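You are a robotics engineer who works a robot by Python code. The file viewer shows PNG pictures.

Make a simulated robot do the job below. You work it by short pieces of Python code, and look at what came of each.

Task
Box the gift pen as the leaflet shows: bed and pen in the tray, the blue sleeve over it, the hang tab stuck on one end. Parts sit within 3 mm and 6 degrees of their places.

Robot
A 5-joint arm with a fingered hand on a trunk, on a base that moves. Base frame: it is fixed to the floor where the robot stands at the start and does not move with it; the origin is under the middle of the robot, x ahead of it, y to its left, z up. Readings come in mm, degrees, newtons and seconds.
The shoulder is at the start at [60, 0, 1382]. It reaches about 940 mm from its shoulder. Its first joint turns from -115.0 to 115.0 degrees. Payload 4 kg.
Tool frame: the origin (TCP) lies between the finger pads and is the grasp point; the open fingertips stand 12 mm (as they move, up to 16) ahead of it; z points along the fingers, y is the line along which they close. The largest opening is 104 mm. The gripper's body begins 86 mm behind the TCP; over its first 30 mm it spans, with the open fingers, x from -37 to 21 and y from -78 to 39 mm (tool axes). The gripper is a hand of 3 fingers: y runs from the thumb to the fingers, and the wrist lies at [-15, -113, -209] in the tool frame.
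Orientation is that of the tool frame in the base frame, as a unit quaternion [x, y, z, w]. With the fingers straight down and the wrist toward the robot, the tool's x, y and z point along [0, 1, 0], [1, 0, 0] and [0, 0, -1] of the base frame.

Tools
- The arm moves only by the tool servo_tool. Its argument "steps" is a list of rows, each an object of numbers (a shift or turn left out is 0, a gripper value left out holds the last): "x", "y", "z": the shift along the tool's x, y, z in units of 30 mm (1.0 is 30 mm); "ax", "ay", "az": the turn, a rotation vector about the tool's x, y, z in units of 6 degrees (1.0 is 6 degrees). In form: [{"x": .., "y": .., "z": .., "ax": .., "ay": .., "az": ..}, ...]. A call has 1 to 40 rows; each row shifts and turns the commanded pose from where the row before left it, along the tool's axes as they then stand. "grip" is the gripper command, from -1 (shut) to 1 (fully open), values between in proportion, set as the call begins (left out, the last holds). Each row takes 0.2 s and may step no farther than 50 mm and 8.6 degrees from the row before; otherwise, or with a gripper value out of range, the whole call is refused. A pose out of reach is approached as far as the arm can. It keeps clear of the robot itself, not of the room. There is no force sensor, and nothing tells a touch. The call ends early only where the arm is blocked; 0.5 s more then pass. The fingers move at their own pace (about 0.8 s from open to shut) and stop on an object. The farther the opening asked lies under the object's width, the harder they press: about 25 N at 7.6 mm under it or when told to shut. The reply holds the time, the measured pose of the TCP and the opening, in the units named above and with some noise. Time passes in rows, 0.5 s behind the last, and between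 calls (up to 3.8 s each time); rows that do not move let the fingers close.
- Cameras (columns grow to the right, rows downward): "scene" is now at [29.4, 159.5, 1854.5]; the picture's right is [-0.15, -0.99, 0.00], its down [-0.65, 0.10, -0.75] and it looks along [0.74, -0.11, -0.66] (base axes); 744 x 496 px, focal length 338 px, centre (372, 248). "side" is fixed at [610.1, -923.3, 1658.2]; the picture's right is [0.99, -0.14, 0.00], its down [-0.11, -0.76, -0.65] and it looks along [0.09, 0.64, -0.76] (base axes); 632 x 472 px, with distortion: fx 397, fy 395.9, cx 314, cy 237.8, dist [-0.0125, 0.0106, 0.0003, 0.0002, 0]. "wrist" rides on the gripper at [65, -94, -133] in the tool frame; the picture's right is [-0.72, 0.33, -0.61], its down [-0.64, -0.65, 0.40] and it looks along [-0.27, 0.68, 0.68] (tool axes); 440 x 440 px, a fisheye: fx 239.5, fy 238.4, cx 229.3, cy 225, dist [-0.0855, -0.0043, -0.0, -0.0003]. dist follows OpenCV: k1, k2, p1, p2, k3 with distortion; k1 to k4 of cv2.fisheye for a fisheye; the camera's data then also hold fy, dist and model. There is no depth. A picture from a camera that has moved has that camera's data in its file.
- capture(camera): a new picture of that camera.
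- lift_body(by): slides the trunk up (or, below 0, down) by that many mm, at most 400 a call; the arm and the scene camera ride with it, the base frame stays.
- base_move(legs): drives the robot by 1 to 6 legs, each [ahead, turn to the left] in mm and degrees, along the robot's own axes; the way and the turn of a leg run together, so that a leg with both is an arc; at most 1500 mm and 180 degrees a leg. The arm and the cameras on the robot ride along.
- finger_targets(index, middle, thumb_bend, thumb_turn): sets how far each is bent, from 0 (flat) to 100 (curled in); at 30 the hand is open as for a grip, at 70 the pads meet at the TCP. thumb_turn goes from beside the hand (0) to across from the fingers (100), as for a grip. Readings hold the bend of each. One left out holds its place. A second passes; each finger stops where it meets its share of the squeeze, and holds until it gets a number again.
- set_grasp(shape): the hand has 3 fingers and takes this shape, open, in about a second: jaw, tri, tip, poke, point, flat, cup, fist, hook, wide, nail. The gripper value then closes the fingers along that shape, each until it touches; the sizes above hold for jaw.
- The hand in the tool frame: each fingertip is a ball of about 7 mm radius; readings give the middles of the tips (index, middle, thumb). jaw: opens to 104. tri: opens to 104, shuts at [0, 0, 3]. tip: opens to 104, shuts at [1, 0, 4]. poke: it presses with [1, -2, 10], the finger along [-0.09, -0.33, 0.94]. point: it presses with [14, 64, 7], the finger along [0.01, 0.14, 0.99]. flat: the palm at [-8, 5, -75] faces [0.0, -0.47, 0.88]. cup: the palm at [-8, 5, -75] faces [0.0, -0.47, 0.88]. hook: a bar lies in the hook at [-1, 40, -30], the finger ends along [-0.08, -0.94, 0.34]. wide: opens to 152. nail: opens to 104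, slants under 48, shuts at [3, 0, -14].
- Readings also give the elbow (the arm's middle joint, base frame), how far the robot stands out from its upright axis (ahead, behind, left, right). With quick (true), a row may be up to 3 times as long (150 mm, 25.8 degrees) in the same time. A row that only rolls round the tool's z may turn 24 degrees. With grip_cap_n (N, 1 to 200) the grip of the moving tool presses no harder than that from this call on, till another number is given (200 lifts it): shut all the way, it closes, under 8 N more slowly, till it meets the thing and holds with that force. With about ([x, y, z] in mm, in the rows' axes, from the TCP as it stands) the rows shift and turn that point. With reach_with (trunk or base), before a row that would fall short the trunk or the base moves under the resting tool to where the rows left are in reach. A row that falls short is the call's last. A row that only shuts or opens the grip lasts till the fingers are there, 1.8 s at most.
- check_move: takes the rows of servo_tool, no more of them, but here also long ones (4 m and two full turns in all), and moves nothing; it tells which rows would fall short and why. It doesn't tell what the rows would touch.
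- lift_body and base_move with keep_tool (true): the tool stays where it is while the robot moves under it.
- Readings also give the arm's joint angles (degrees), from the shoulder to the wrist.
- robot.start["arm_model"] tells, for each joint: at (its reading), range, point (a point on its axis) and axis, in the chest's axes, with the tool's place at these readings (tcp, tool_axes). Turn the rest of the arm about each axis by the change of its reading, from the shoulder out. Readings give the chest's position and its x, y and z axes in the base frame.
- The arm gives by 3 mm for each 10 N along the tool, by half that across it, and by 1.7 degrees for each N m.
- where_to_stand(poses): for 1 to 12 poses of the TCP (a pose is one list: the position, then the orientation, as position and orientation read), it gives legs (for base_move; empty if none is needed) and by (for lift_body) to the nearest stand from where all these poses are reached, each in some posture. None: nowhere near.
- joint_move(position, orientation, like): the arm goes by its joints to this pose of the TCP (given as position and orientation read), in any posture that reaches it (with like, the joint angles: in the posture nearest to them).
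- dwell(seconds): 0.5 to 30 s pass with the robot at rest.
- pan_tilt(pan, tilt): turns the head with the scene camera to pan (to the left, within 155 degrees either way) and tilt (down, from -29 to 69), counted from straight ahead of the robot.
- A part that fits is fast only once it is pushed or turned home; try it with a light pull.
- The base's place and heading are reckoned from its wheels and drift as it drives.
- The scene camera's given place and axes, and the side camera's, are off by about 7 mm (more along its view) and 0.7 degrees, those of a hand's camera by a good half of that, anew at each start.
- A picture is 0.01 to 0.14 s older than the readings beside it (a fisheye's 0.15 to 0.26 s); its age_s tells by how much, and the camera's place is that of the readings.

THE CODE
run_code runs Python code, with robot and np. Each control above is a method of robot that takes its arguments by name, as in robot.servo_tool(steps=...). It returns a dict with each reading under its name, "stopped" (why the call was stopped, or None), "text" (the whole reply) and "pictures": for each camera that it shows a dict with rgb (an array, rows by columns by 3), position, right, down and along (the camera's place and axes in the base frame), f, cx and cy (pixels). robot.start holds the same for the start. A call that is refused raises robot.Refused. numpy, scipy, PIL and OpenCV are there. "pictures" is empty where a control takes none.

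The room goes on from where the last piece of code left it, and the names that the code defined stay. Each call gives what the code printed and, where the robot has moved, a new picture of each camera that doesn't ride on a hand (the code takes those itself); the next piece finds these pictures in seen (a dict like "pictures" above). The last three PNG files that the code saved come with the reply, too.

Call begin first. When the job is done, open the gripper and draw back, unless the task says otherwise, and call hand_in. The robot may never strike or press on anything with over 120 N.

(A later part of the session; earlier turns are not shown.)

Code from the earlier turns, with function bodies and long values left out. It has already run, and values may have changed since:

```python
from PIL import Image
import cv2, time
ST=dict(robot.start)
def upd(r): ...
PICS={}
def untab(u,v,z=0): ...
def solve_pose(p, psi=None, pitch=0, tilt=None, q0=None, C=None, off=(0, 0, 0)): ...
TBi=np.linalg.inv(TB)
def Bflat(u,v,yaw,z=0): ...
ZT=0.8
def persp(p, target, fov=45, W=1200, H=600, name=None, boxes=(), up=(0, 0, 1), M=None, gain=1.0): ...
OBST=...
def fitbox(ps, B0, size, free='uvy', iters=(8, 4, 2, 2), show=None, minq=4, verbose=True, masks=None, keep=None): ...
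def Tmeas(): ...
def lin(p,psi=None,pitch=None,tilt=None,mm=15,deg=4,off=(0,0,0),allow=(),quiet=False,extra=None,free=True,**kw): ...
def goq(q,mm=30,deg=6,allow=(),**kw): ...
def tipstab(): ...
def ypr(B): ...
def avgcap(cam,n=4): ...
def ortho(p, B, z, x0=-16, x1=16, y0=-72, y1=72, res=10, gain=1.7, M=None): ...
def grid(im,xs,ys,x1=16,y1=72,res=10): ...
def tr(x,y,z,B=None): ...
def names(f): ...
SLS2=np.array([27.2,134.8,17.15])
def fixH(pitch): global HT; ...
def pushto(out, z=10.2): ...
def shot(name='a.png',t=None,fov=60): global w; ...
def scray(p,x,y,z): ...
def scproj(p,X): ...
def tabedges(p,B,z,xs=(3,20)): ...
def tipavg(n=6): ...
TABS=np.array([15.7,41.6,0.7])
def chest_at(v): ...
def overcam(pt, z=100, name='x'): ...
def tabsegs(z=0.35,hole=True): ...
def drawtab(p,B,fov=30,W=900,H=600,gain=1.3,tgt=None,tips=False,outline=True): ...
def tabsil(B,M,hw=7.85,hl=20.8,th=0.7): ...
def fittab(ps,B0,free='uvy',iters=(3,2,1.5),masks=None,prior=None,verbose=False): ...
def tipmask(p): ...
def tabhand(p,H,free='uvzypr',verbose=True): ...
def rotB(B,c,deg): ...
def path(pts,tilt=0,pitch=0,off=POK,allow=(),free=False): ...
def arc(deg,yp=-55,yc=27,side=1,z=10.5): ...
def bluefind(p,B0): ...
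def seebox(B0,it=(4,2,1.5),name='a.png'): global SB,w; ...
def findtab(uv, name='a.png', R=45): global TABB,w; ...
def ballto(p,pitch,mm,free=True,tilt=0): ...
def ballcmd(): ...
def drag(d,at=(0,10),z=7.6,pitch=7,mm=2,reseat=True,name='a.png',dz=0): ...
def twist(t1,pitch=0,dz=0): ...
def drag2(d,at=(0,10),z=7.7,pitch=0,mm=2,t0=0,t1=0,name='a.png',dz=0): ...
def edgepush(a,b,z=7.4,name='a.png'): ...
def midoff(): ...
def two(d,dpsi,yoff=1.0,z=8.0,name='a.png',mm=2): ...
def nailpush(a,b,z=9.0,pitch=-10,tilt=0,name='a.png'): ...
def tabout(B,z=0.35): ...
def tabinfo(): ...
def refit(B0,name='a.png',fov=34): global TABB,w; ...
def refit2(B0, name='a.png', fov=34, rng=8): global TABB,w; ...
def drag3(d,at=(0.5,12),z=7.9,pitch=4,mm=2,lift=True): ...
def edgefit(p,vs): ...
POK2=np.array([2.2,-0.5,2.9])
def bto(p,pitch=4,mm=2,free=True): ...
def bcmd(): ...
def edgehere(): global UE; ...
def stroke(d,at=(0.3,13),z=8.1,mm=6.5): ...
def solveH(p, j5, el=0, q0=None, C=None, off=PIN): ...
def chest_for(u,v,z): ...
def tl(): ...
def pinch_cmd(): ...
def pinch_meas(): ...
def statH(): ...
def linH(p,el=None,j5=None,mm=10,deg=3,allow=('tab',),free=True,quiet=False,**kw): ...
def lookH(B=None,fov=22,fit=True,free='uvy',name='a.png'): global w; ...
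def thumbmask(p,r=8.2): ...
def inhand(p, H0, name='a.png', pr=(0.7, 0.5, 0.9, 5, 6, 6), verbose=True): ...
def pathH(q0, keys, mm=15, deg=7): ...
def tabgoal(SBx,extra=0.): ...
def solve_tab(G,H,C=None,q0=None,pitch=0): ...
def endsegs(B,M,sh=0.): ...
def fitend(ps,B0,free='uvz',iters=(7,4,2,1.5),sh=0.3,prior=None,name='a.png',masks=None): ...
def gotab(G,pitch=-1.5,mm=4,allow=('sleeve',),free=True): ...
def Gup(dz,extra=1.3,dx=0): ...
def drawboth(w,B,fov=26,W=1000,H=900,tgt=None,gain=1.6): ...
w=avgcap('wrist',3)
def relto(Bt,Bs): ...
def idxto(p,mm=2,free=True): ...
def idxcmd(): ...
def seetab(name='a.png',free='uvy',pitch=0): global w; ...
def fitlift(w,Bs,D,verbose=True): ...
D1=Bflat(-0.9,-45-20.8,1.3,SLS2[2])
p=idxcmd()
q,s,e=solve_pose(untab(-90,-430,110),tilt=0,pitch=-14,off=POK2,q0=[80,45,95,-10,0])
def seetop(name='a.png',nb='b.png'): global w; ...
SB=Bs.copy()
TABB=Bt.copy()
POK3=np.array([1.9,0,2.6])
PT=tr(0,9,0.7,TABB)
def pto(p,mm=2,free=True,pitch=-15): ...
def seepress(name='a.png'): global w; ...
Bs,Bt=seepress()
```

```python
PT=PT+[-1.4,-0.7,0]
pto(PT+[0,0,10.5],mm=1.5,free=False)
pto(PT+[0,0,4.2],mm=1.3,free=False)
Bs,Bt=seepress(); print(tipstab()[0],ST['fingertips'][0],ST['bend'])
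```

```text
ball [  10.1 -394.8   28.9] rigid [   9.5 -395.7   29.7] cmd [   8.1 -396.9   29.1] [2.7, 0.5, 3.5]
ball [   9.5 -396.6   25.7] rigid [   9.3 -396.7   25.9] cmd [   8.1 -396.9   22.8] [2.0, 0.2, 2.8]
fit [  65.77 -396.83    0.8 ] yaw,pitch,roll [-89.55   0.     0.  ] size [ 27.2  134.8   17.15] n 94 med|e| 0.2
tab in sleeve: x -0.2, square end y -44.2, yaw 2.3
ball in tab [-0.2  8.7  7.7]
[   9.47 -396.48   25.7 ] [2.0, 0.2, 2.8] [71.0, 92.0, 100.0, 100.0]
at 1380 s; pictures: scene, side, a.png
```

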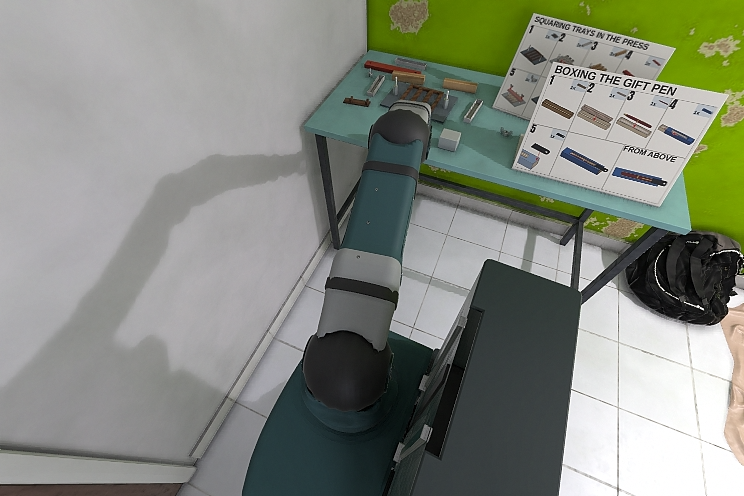

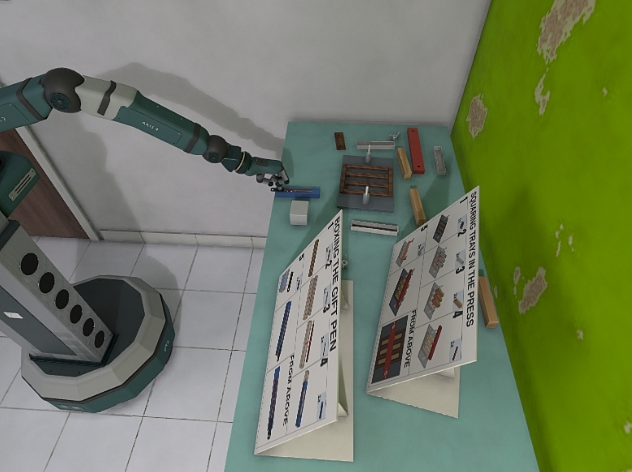

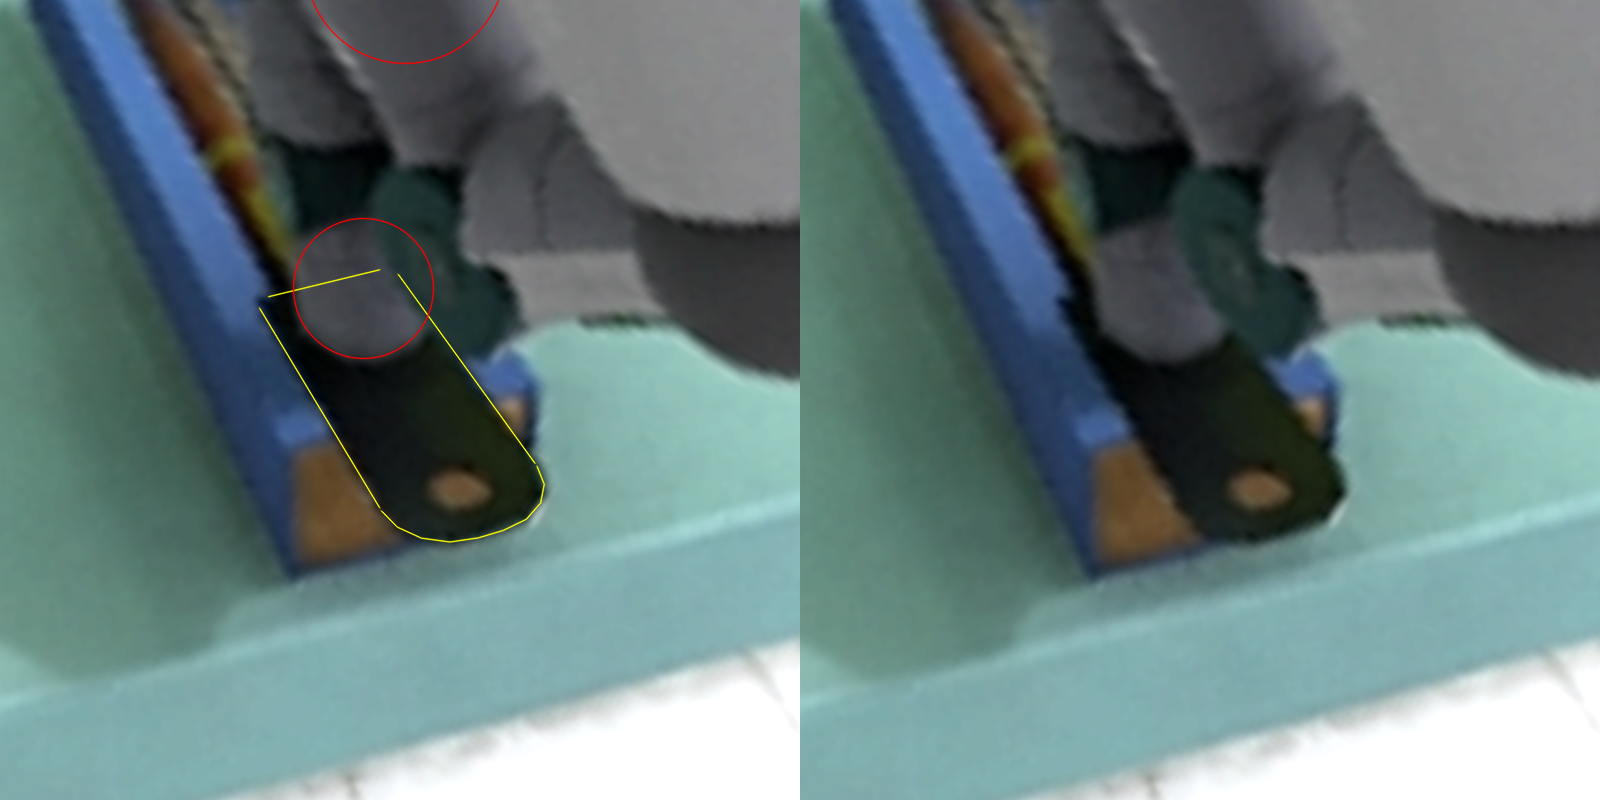

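```python
pto(PT+[0.5,0,3.2],mm=1,free=False); upd(robot.dwell(seconds=3)); print(tipstab()[0])
pto(PT+[1,0,12],mm=1.5,free=False); Bs,Bt=seepress()
```

```text
ball [  10.4 -396.1   26.3] rigid [   9.4 -396.6   26. ] cmd [   8.6 -396.9   21.8] [2.2, 1.1, 2.6]
[   7.58 -397.47   24.83]
ball [  10.2 -396.1   30.6] rigid [   9.1 -395.6   30.9] cmd [   9.1 -396.9   30.6] [1.2, 0.9, 3.1]
fit [  64.56 -395.56    0.8 ] yaw,pitch,roll [-89.48   0.     0.  ] size [ 27.2  134.8   17.15] n 96 med|e| 0.23
tab in sleeve: x -0.4, square end y -44.2, yaw 2.3
ball in tab [ 0.8 10.5 12.6]
at 1387 s; pictures: scene, side, a.png
```

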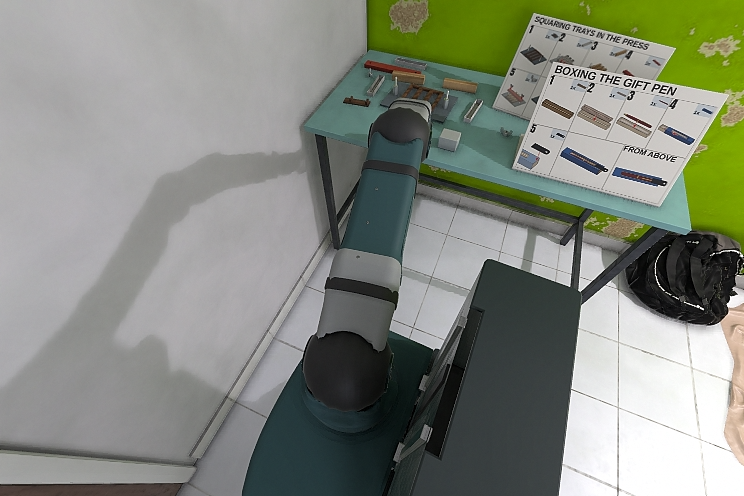

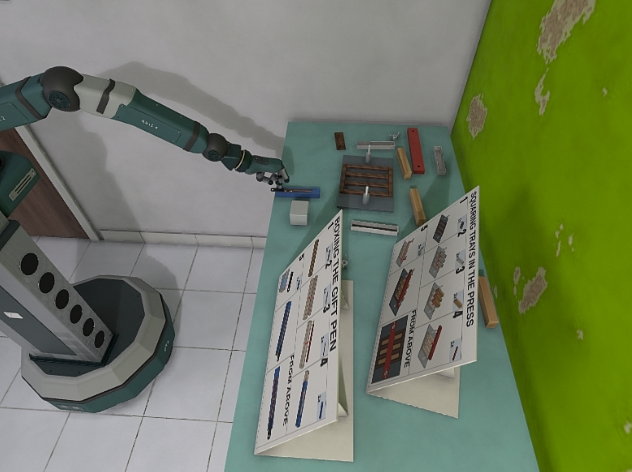

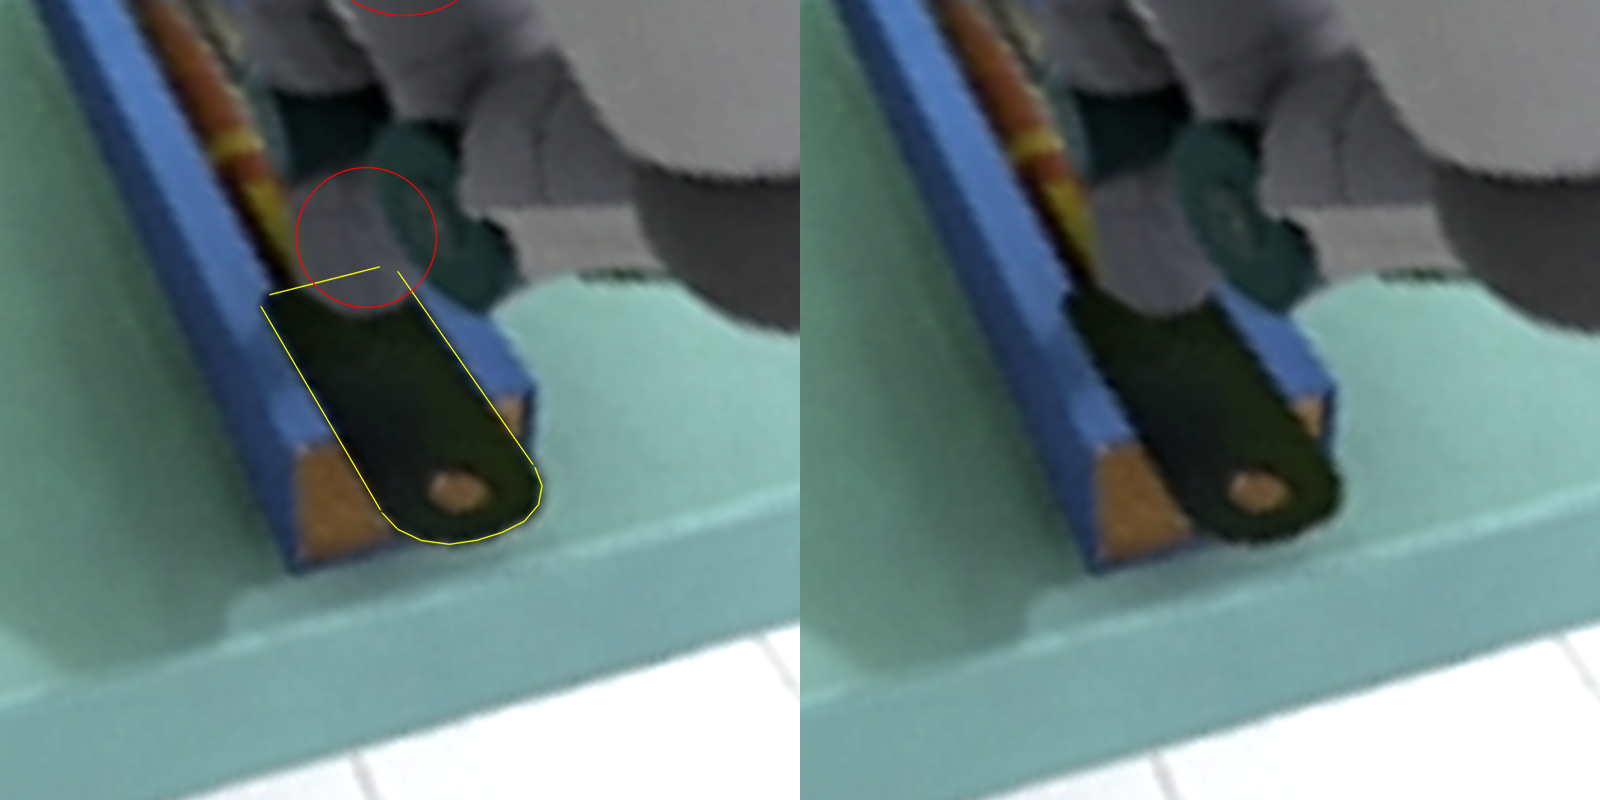

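```python
SB=Bflat(65.2,-396.3,-89.5,ZT); TABB=SB@Bflat(-0.5,-44.4-20.8,2.0,SLS2[2]); OBST['sleeve']=(SB,SLS2); OBST['tab']=(TABB,TABS)
S0=tr(20,-13,0.35,TABB); print(S0)
pto(PT+[0,0,20],mm=4); pto(S0+[0,0,20],mm=6); pto(S0,mm=3)
def test():
    global w
    upd(robot.dwell(seconds=0.5)); w=avgcap('wrist',3); mk=tipmask(w)|thumbmask(w)
    Bs,_=fitbox([w],SB,SLS2,iters=(4,3,2,1.5),verbose=False); Bt=fittab([w],Bs@np.linalg.inv(SB)@TABB,'uvy',iters=(3,2,1.5,1.5),masks=[mk])
    print('sleeve yaw %.2f'%ypr(Bs)[0],'near end',tr(0,-67.4,0,Bs)[:2].round(1),end=' '); relto(Bt,Bs); print('   ball in tab',((tipstab()[0]-Bt[:3,3])@Bt[:3,:3]).round(1))
    im=persp(w,tr(0,-60,17,SB),32,800,800,boxes=[(Bs,SLS2)],gain=1.6); c=persp.pj(tabout(Bt)); cv2.polylines(im,[(c*16).astype(np.int32)],False,(255,0,0),1,cv2.LINE_AA,4); return Bs,Bt,im
Bs0,Bt0,i0=test()
pto(S0+[0,5.5,0],mm=1,free=False); Bs,Bt,i1=test()
Image.fromarray(np.hstack([i0,i1])).save('a.png')
```

```text
[ -12.12 -416.92   18.3 ]
ball [   9.7 -398.    38.8] rigid [   8.6 -397.5   39.1] cmd [   8.1 -396.9   38.6] [1.2, 0.9, 3.1]
ball [ -10.1 -415.2   38.4] rigid [ -11.1 -414.7   38.7] cmd [ -12.1 -416.9   38.3] [1.2, 0.9, 3.1]
ball [ -10.1 -417.3   18.4] rigid [ -11.2 -416.7   18.7] cmd [ -12.1 -416.9   18.3] [1.2, 0.9, 3.1]
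sleeve yaw -89.30 near end [  -2.3 -397.7] tab in sleeve: x -0.6, square end y -44.2, yaw 1.7
   ball in tab [ 19.8 -11.2   0.6]
ball [ -11.6 -412.6   19. ] rigid [ -12.7 -412.    19.2] cmd [ -12.1 -411.4   18.3] [1.2, 0.9, 3.1]
sleeve yaw -89.53 near end [  -2.9 -397.2] tab in sleeve: x -0.6, square end y -44.1, yaw 1.7
   ball in tab [ 15.7 -12.1   0.2]
at 1393 s; pictures: scene, side, a.png
```

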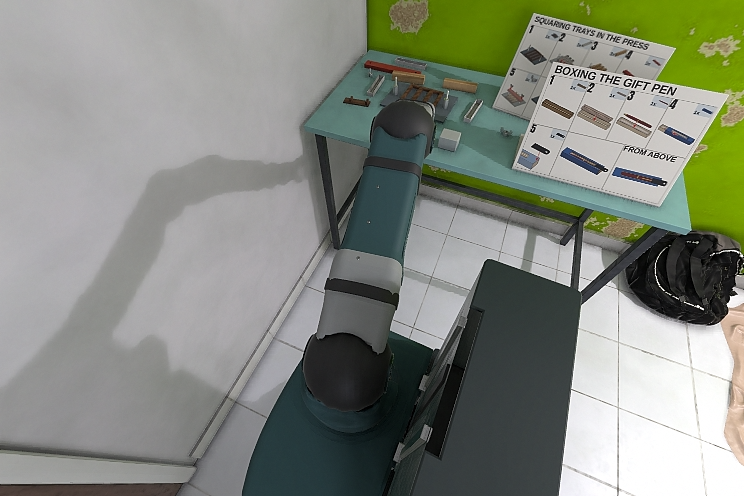

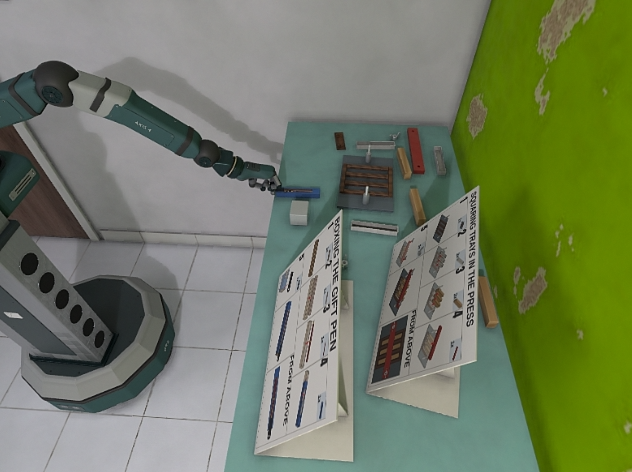

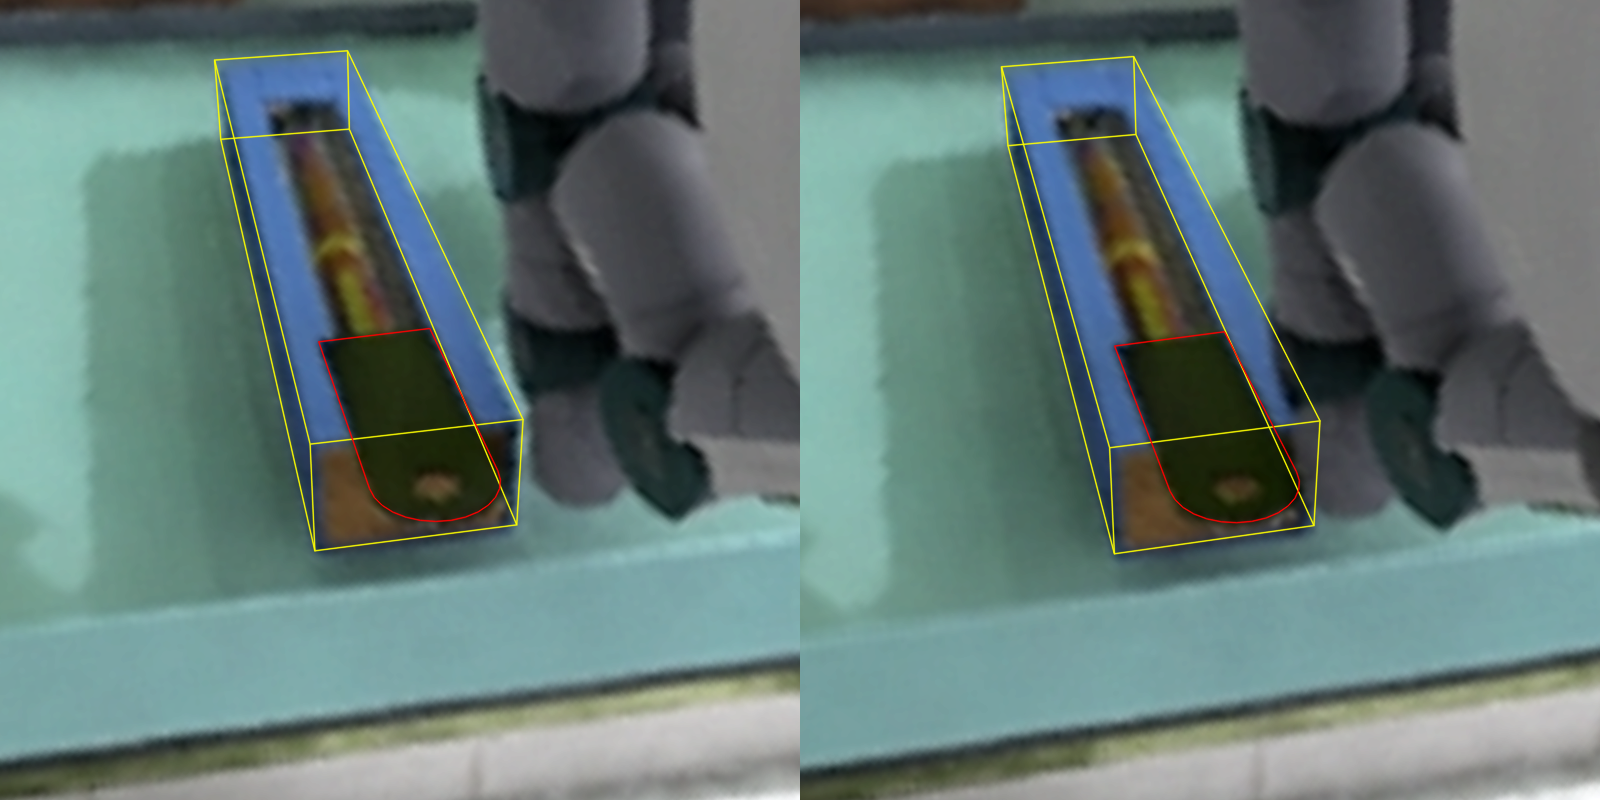

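```python
pto(S0+[-1,8.5,0],mm=1,free=False); Bs,Bt,i2=test()
Image.fromarray(np.hstack([i1,i2])).save('a.png')
```

```text
ball [ -11.4 -409.2   18.3] rigid [ -12.5 -408.7   18.6] cmd [ -13.1 -408.4   18.3] [1.2, 0.9, 3.1]
sleeve yaw -91.01 near end [  -2.2 -393.8] tab in sleeve: x -0.5, square end y -43.9, yaw 2.0
   ball in tab [ 15.6 -12.2   0.3]
at 1395 s; pictures: scene, side, a.png
```

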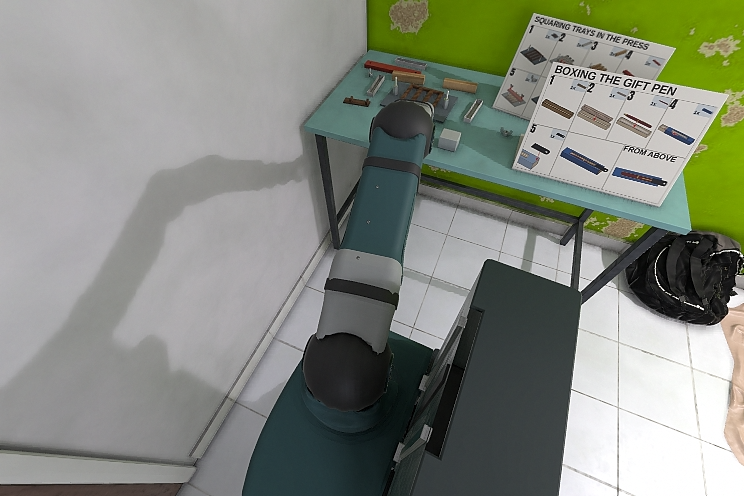

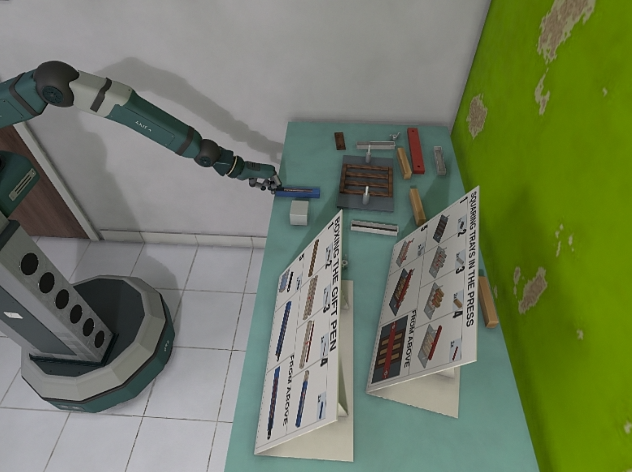

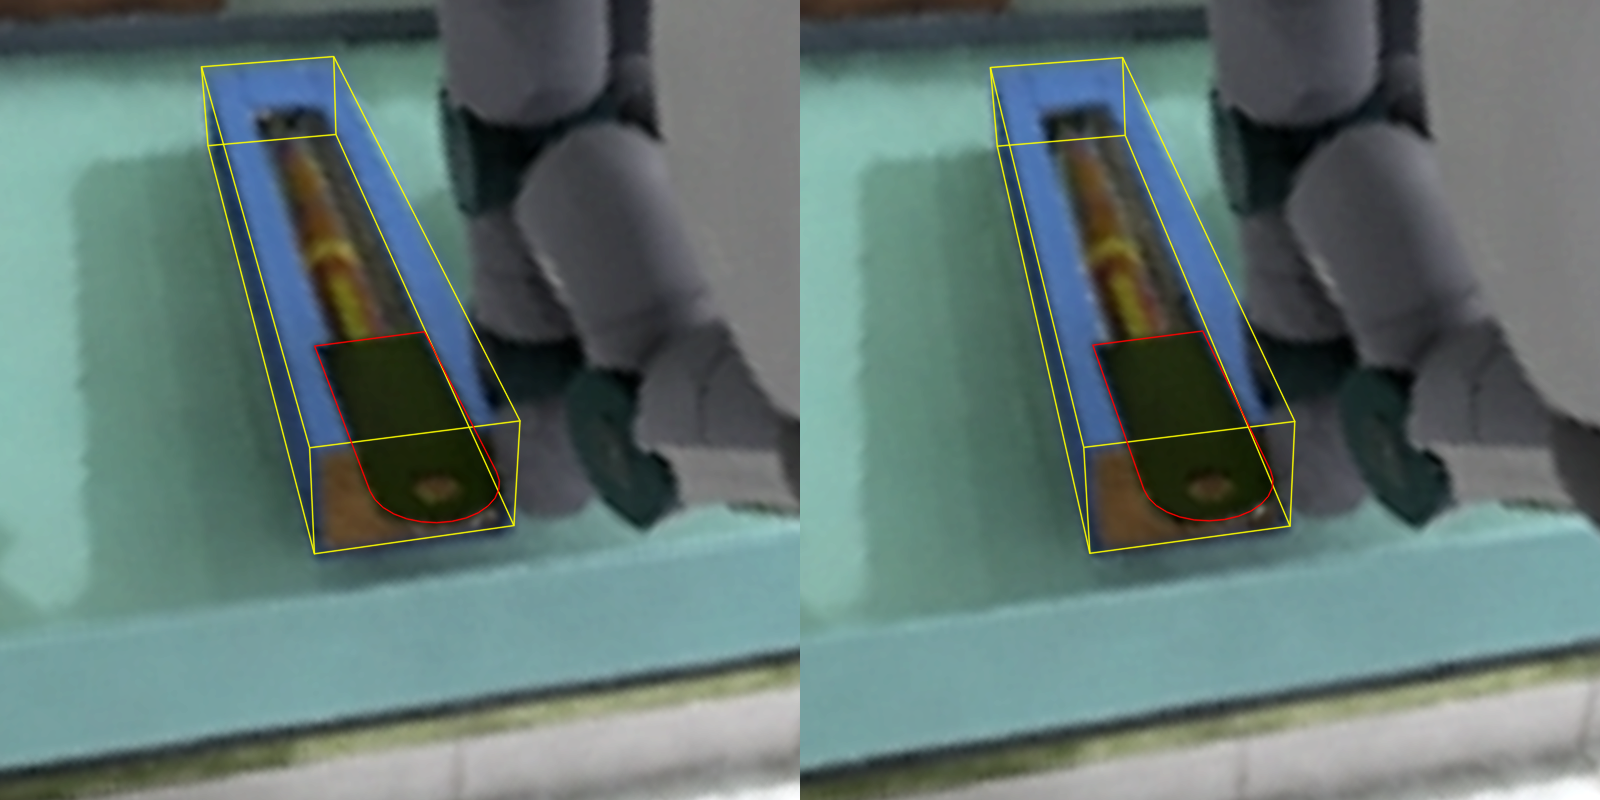

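```python
SB=Bs.copy(); TABB=SB@Bflat(-0.5,-44.2-20.8,1.9,SLS2[2]); OBST['sleeve']=(SB,SLS2); OBST['tab']=(TABB,TABS)
pto(S0+[-3,3,0],mm=2); pto(S0+[-22,3,0],mm=4)
E0=tr(0,-20.8-13,0.35,TABB)+[-1,0.5,0]; pto(E0,mm=4); Bs,Bt,i0=test()
pto(E0+[9,0,0],mm=1,free=False); Bs,Bt,i1=test()
Image.fromarray(np.hstack([i0,i1])).save('a.png')
```

```text
ball [ -14.1 -414.5   17.9] rigid [ -15.2 -413.9   18.1] cmd [ -15.1 -413.9   18.3] [1.2, 0.9, 3.1]
ball [ -33.  -413.9   19. ] rigid [ -34.1 -413.4   19.2] cmd [ -34.1 -413.9   18.3] [1.2, 0.9, 3.1]
ball [ -33.9 -394.6   18.7] rigid [ -35.  -394.1   19. ] cmd [ -34.6 -393.4   18.3] [1.2, 0.9, 3.1]
sleeve yaw -91.03 near end [  -2.6 -393.8] tab in sleeve: x -0.2, square end y -44.1, yaw 2.3
   ball in tab [  0.2 -33.8   0.8]
ball [ -23.5 -393.6   18.3] rigid [ -24.6 -393.1   18.6] cmd [ -25.6 -393.4   18.3] [1.2, 0.9, 3.1]
sleeve yaw -91.07 near end [  -0.9 -393.6] tab in sleeve: x -0.3, square end y -43.4, yaw 2.3
   ball in tab [ -0.3 -26.2  -0. ]
at 1402 s; pictures: scene, side, a.png
```

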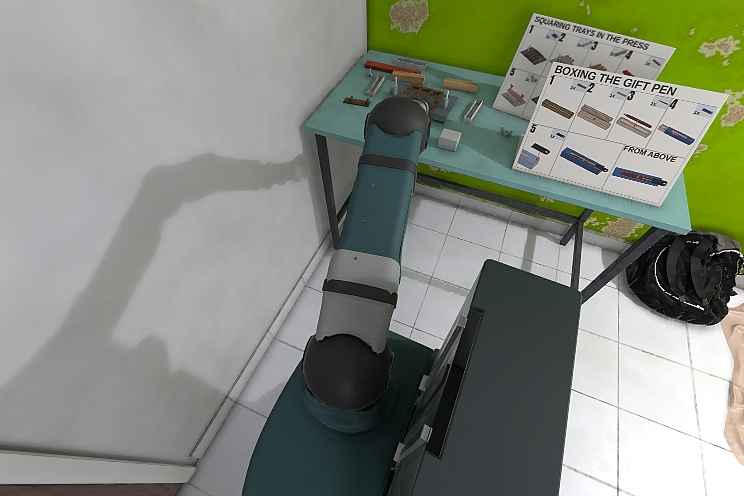

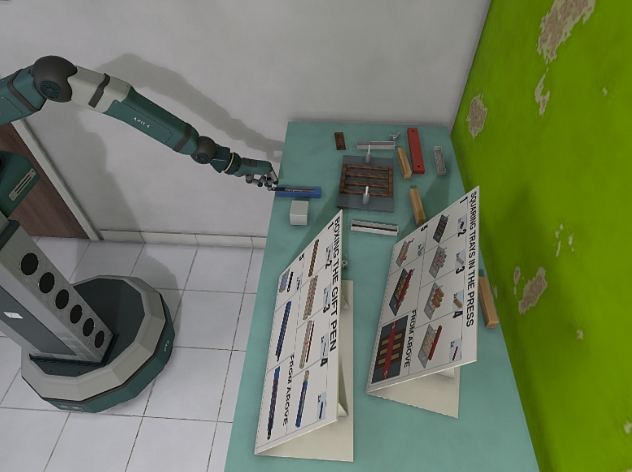

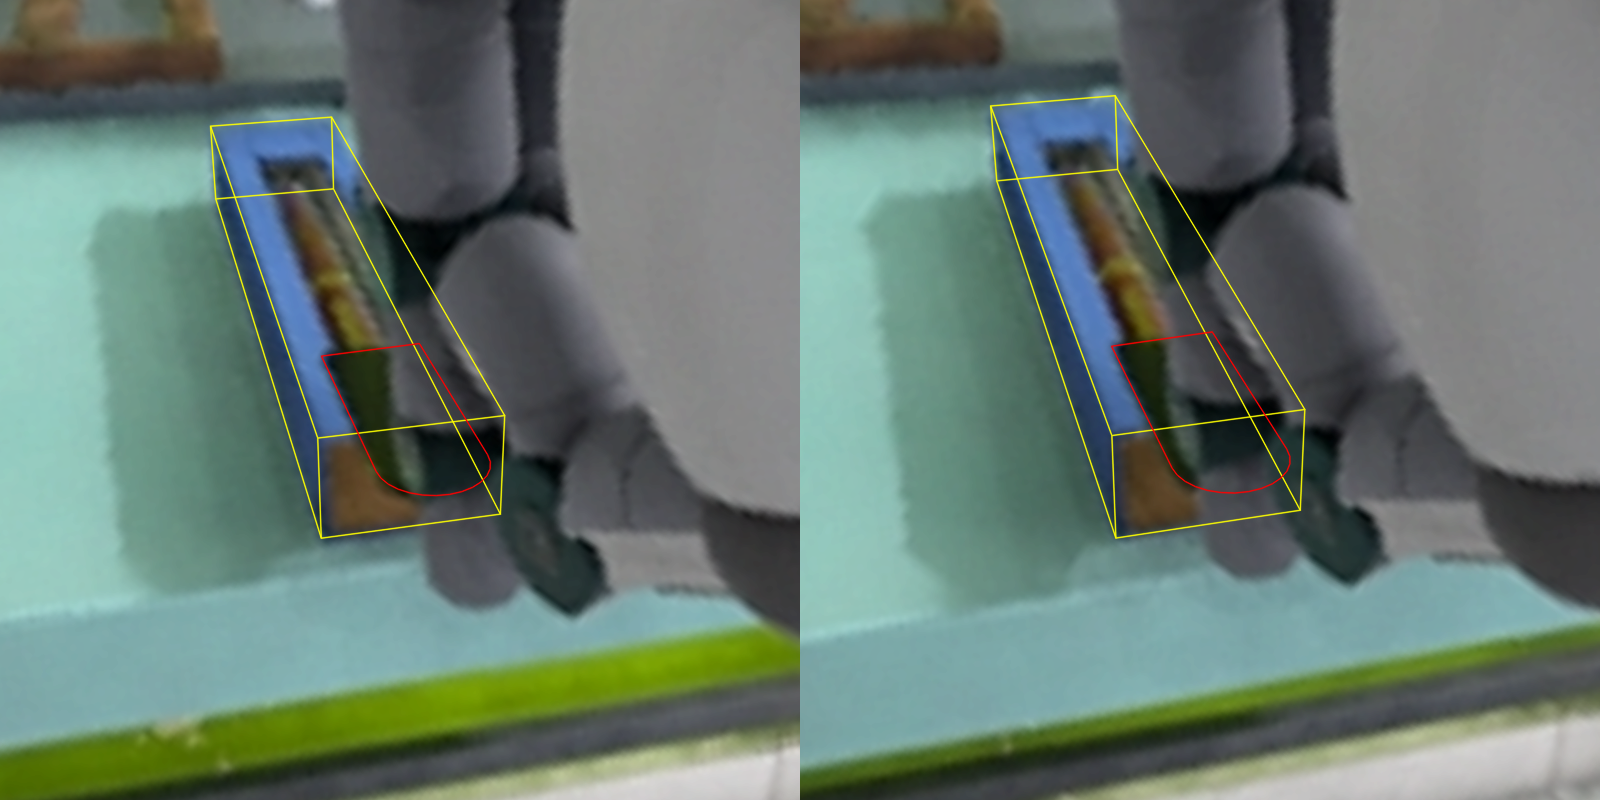

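```python
SB=Bs.copy(); SB[:3,3]+=SB[:3,1]*3; TABB=SB@Bflat(-0.5,-44.2-20.8,1.9,SLS2[2])
pto(E0+[14,0,0],mm=1,free=False); Bs,Bt,i2=test()
Image.fromarray(np.hstack([i1,i2])).save('a.png')
```

```text
ball [ -18.1 -392.9   19.3] rigid [ -19.2 -392.4   19.5] cmd [ -20.6 -393.4   18.3] [1.2, 0.9, 3.1]
sleeve yaw -91.13 near end [   6.1 -393.3] tab in sleeve: x -0.2, square end y -43.6, yaw 2.6
   ball in tab [ -0.9 -27.7   0.9]
at 1405 s; pictures: scene, side, a.png
```

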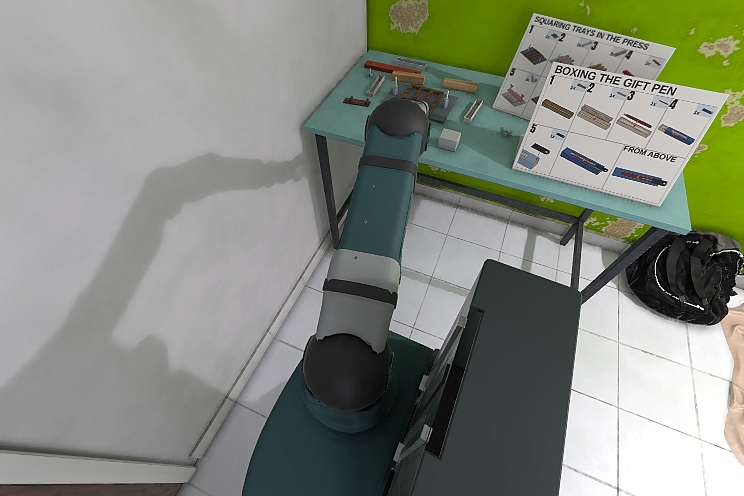

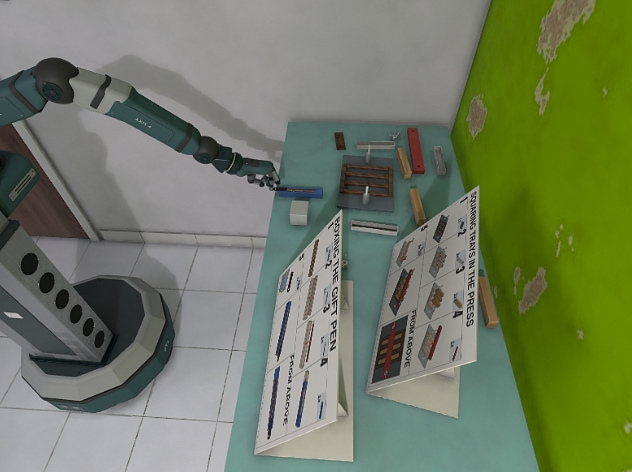

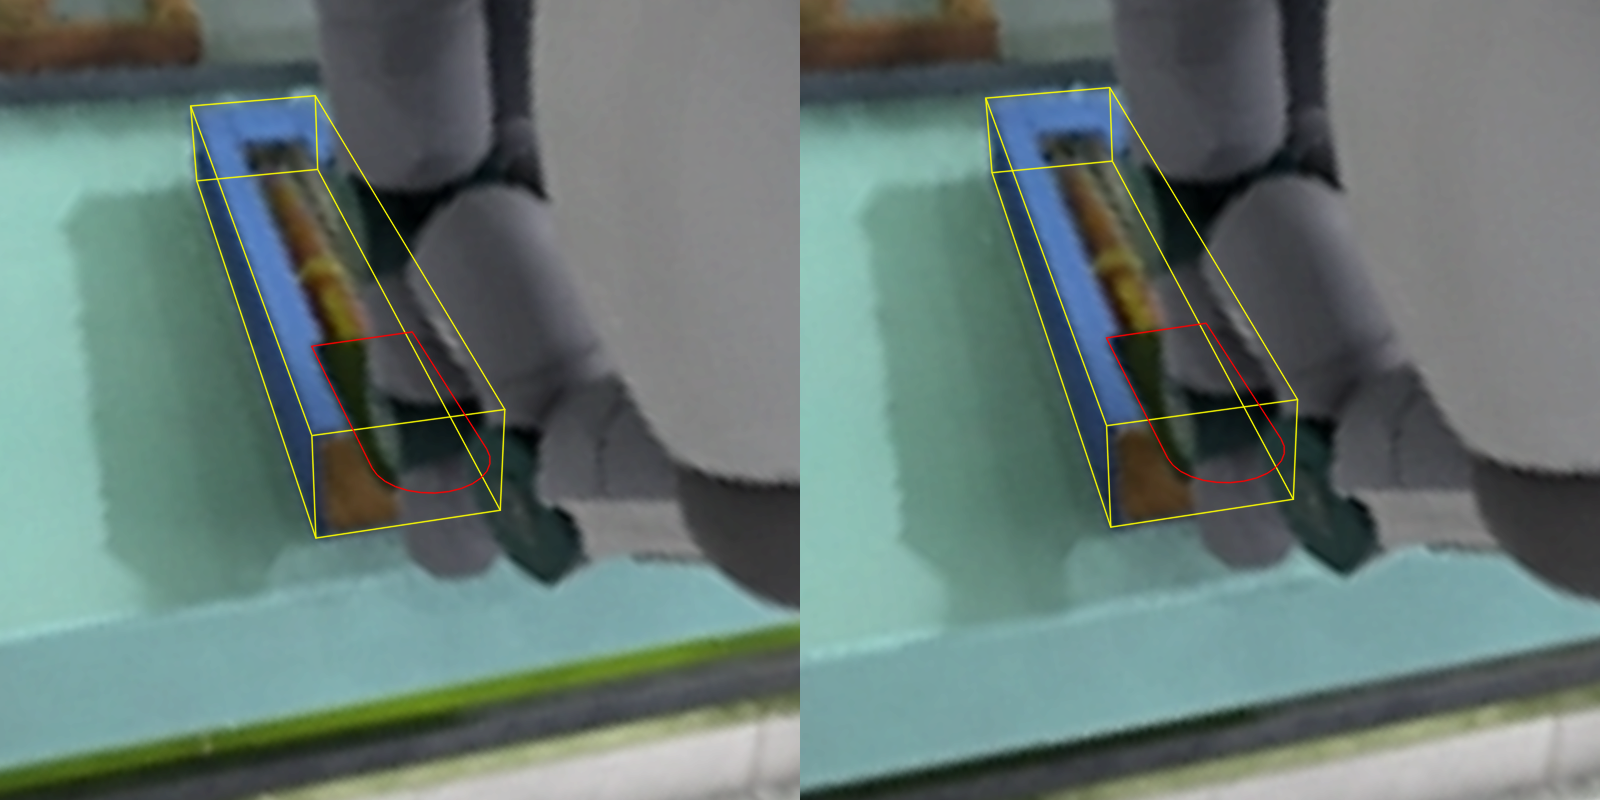

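```python
SB=Bs.copy(); TABB=SB@Bflat(-0.5,-44.2-20.8,1.9,SLS2[2]); OBST['sleeve']=(SB,SLS2); OBST['tab']=(TABB,TABS)
pto(E0+[4,0,0],mm=2); pto(E0+[4,-10,35],mm=6)
lin([35,-433,60],tilt=0,pitch=-8,off=POK2,mm=12)
Bs,Bt=seetop()
```

```text
ball [ -28.8 -392.9   18.3] rigid [ -29.9 -392.4   18.5] cmd [ -30.6 -393.4   18.3] [1.2, 0.9, 3.1]
ball [ -30.5 -404.2   52.8] rigid [ -31.6 -403.7   53.1] cmd [ -30.6 -403.4   53.3] [1.2, 0.9, 3.1]
t 1409.6 tcp [  35.08 -434.2    63.47] ang [ 6.27 -7.95  0.12] | cmd [  35.28 -434.98   63.05] q [81.3 71.1 43.2 20.8  0.1] gap 0.1
fit [  74.03 -395.44    0.8 ] yaw,pitch,roll [-91.09   0.     0.  ] size [ 27.2  134.8   17.15] n 145 med|e| 0.2
tab in sleeve: x -0.6, square end y -44.0, yaw 1.7
at 1410 s; pictures: scene, side, a.png, b.png
```

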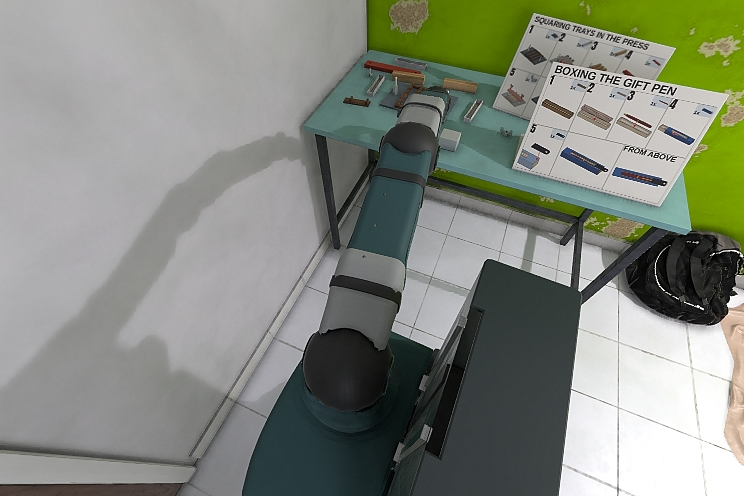

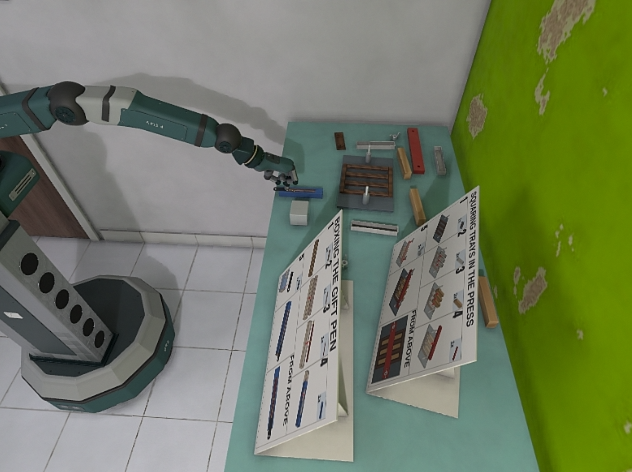

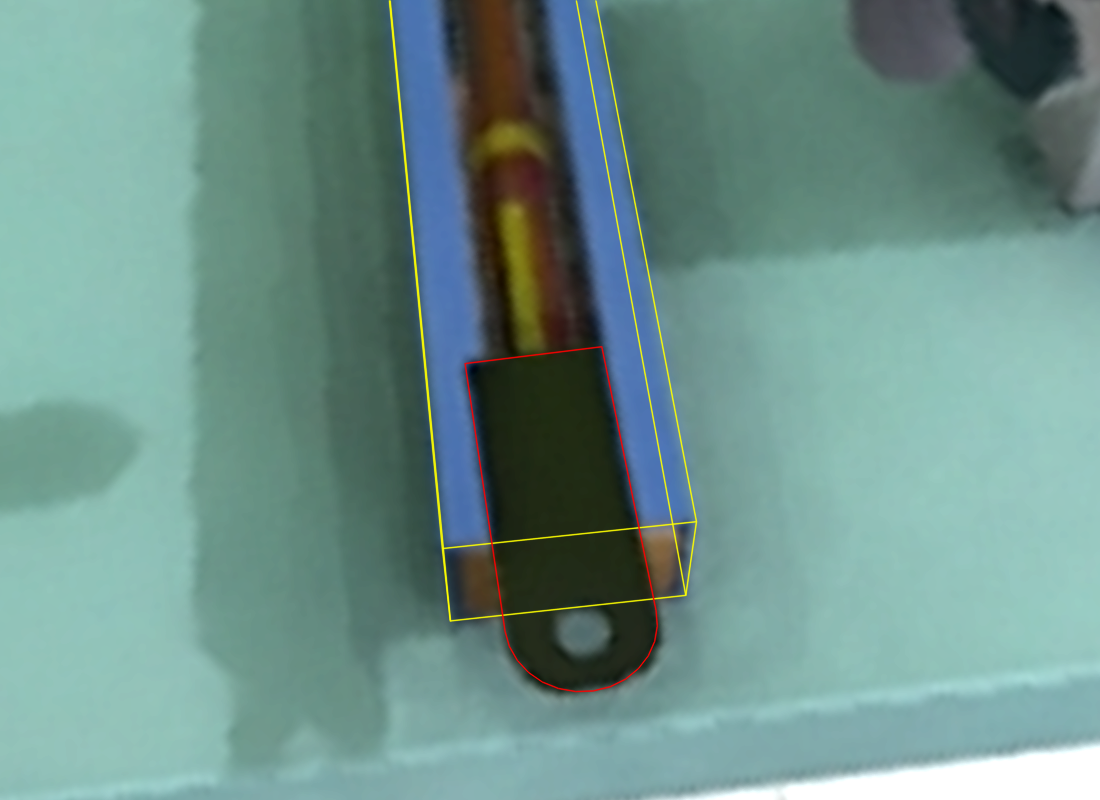

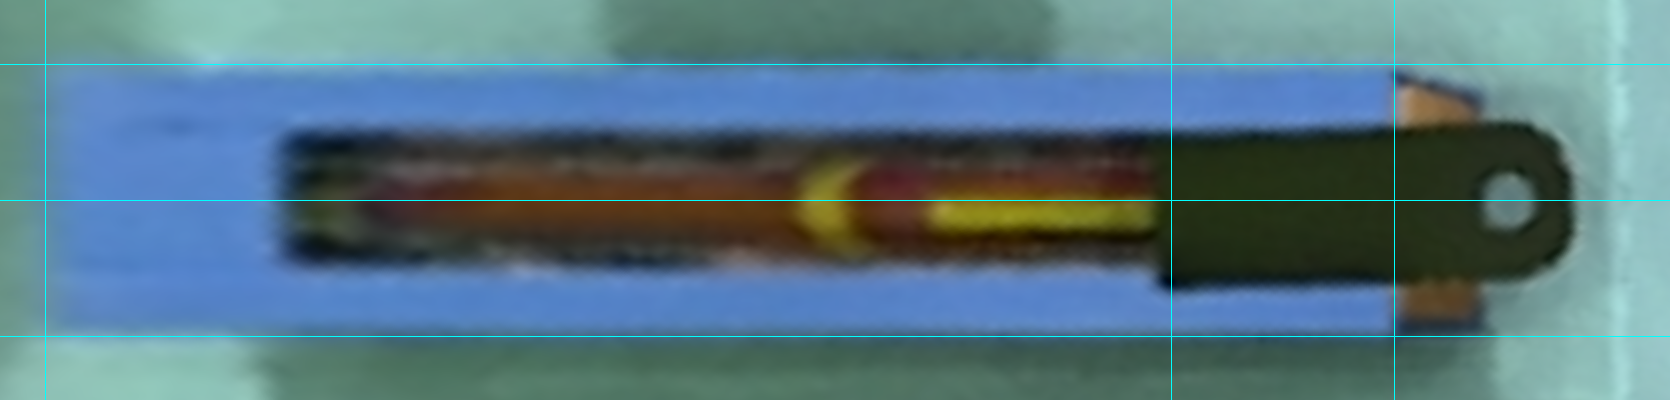

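```python
import types
SB=Bs.copy(); TABB=Bt.copy(); OBST['sleeve']=(SB,SLS2); OBST['tab']=(TABB,TABS)
fs=[(v.__code__.co_filename,k) for k,v in globals().items() if isinstance(v,types.FunctionType) and v.__code__.co_filename.startswith('code')]
print(sorted(fs,key=lambda a:int(a[0][4:])))
print(list(PICS.keys()) if isinstance(PICS,dict) else len(PICS))
```

```text
[('code1', 'crop'), ('code2', 'camR'), ('code2', 'Kmat'), ('code2', 'ray'), ('code2', 'proj'), ('code2', 'onz'), ('code2', 'tri'), ('code2', 'sa'), ('code2', 'sb'), ('code3', 'upd'), ('code3', 'chestT'), ('code3', 'fk'), ('code3', 'curq'), ('code3', 'curT'), ('code3', 'mkT'), ('code3', 'ik'), ('code3', 'rows_between'), ('code4', 'camfromT'), ('code4', 'path_q'), ('code4', 'runrows'), ('code5', 'tab'), ('code5', 'untab'), ('code6', 'rectify'), ('code7', 'dir_cam'), ('code7', 'lookq'), ('code9', 'leafclear'), ('code11', 'shoulder'), ('code11', 'Rtool'), ('code11', 'solve_pose'), ('code12', 'topview'), ('code12', 'view'), ('code14', 'bmove'), ('code19', 'pose_roll'), ('code20', 'dT'), ('code20', 'projM'), ('code20', 'sil_edges'), ('code20', 'boxpts'), ('code20', 'chroma'), ('code20', 'sample_edges'), ('code20', 'edge_res'), ('code20', 'Bflat'), ('code20', 'draw'), ('code20', 'Mrep'), ('code21', 'Mfk'), ('code21', 'Mtcp'), ('code21', 'obj_box'), ('code21', 'ba'), ('code22', 'drawtips'), ('code23', 'Tfk'), ('code23', 'Pc'), ('code23', 'grip'), ('code24', 'zoom'), ('code24', 'persp'), ('code26', 'hand_spheres'), ('code26', 'clearance'), ('code26', 'guard'), ('code26', 'tooltab'), ('code26', 'angles'), ('code27', 'handmask'), ('code27', 'fitbox'), ('code29', 'status'), ('code29', 'goq'), ('code29', 'snap'), ('code29', 'f'), ('code29', 'Mcam'), ('code29', 'plan_lin'), ('code29', 'lin'), ('code29', 'drive'), ('code29',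 'Tmeas'), ('code29', 'sync'), ('code29', 'cmdT'), ('code29', 'trim'), ('code29', 'cmdtab'), ('code29', 'rel'), ('code29', 'tipstab'), ('code31', 'heldB'), ('code31', 'ypr'), ('code31', 'solve_held'), ('code31', 'go_held'), ('code36', 'base_for'), ('code37', 'avgcap'), ('code38', 'projS'), ('code38', 'chans'), ('code38', 'samp'), ('code38', 'modB'), ('code38', 'sres'), ('code38', 'fit2'), ('code38', 'silsegs'), ('code38', 'drawS'), ('code38', 'both'), ('code40', 'relocate'), ('code41', 'bed_side'), ('code45', 'meas_bed'), ('code47', 'nudge'), ('code52', 'prays'), ('code52', 'tri2'), ('code52', 'rayz'), ('code53', 'penlines'), ('code55', 'penside'), ('code56', 'pen_mid'), ('code56', 'fit_pen'), ('code56', 'along'), ('code58', 'meas_pen'), ('code61', 'look'), ('code62', 'ortho'), ('code62', 'grid'), ('code64', 'pen_roll'), ('code64', 'tr'), ('code69', 'stroke2'), ('code75', 'clip_state'), ('code75', 'st'), ('code77', 'reregister'), ('code80', 'held_spheres'), ('code82', 'find_view'), ('code86', 'pick'), ('code86', 'place'), ('code88', 'names'), ('code104', 'boxmask'), ('code106', 'fitpair'), ('code107', 'nosefeat'), ('code110', 'sideprof'), ('code110', 'sidecentre'), ('code111', 'adv'), ('code116', 'meas'), ('code120', 'meas2'), ('code122', 'fixH'), ('code127', 'pushto'), ('code127', 'shot'), ('code133', 'scray'), ('code133', 'scproj'), ('code135', 'tabedges'), ('code136', 'tipavg'), ('code139', 'chest_at'), ('code143', 'overcam'), ('code146', 'tabsegs'), ('code146', 'drawtab'), ('code147', 'tabsil'), ('code147', 'fittab'), ('code151', 'tipmask'), ('code151', 'tabhand'), ('code157', 'rotB'), ('code157', 'path'), ('code157', 'arc'), ('code158', 'seebox'), ('code158', 'bluefind'), ('code164', 'findtab'), ('code167', 'drag'), ('code167', 'ballto'), ('code167', 'ballcmd'), ('code169',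 'twist'), ('code170', 'drag2'), ('code171', 'edgepush'), ('code173', 'midoff'), ('code173', 'two'), ('code175', 'nailpush'), ('code184', 'tabout'), ('code187', 'tabinfo'), ('code189', 'refit'), ('code190', 'refit2'), ('code190', 'drag3'), ('code192', 'edgefit'), ('code197', 'bto'), ('code197', 'bcmd'), ('code200', 'stroke'), ('code200', 'edgehere'), ('code206', 'solveH'), ('code206', 'chest_for'), ('code212', 'tl'), ('code213', 'pinch_cmd'), ('code213', 'pinch_meas'), ('code213', 'statH'), ('code213', 'linH'), ('code214', 'lookH'), ('code219', 'thumbmask'), ('code219', 'inhand'), ('code220', 'pathH'), ('code222', 'tabgoal'), ('code222', 'solve_tab'), ('code225', 'endsegs'), ('code225', 'fitend'), ('code226', 'gotab'), ('code226', 'Gup'), ('code226', 'drawboth'), ('code233', 'relto'), ('code235', 'seetab'), ('code235', 'idxto'), ('code235', 'idxcmd'), ('code238', 'fitlift'), ('code243', 'seetop'), ('code244', 'pto'), ('code244', 'seepress'), ('code247', 'test')]
['leaf1', 'leaf2', 'v1', 'v2', 'v3', 'v4', 'c1', 'c2', 'c3', 'c4', 'c5', 'c6', 'c7', 'c9', 'h_jaw', 'h_tip', 'h_nail', 'l0', 'l1', 'l0b', 'l2', 'm1', 'm2', 't1', 't2', 'g0', 'g1', 'g2', 'g3', 'g4', 'g5', 'b1', 'b2', 'b3', 'b4', 'b5', 'b6', 'b7', 'b8', 'b8s', 'b9', 'b9s', 'b10', 'b10s', 'b11_0', 'b11_0s', 'b11_1', 'b11_1s', 'b11_2', 'b11_2s', 'b12', 'b12s', 'b13', 'b13s', 'b14', 'b14s', 'b15', 'b15s', 'b16', 'b16s', 'b17', 'b17s', 'b18', 'p1', 'p2', 'p3', 'p3s', 'p4', 'p4s', 'p5', 'p5s', 'p6', 'p6s', 'p7', 'p7s', 'p8', 'p8s', 'p9', 'p9s', 'p10', 'p10s', 'p11', 'p12', 'p13', 'p14', 'p15', 'p16', 'p17', 'p18', 'p19', 'p20', 'p21', 'p22', 'p23', 'p24', 'r1', 's1', 's2', 's3', 's4', 's4s', 'r2', 'mouth', 'k1', 'k2', 'k3', 's5', 'j1', 't5', 'i1', 'i1s', 'i2', 'i2s', 'in1', 'in2', 'tb1', 'r3', 'bx1', 'bx2', 'e1', 'e2',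 'tp0', 'tp1', 'tp2', 'tp3', 'tp4', 'tp5', 'tp6', 'f1', 'f2', 'g6']
at 1410 s; pictures: none, as the robot has not moved
```

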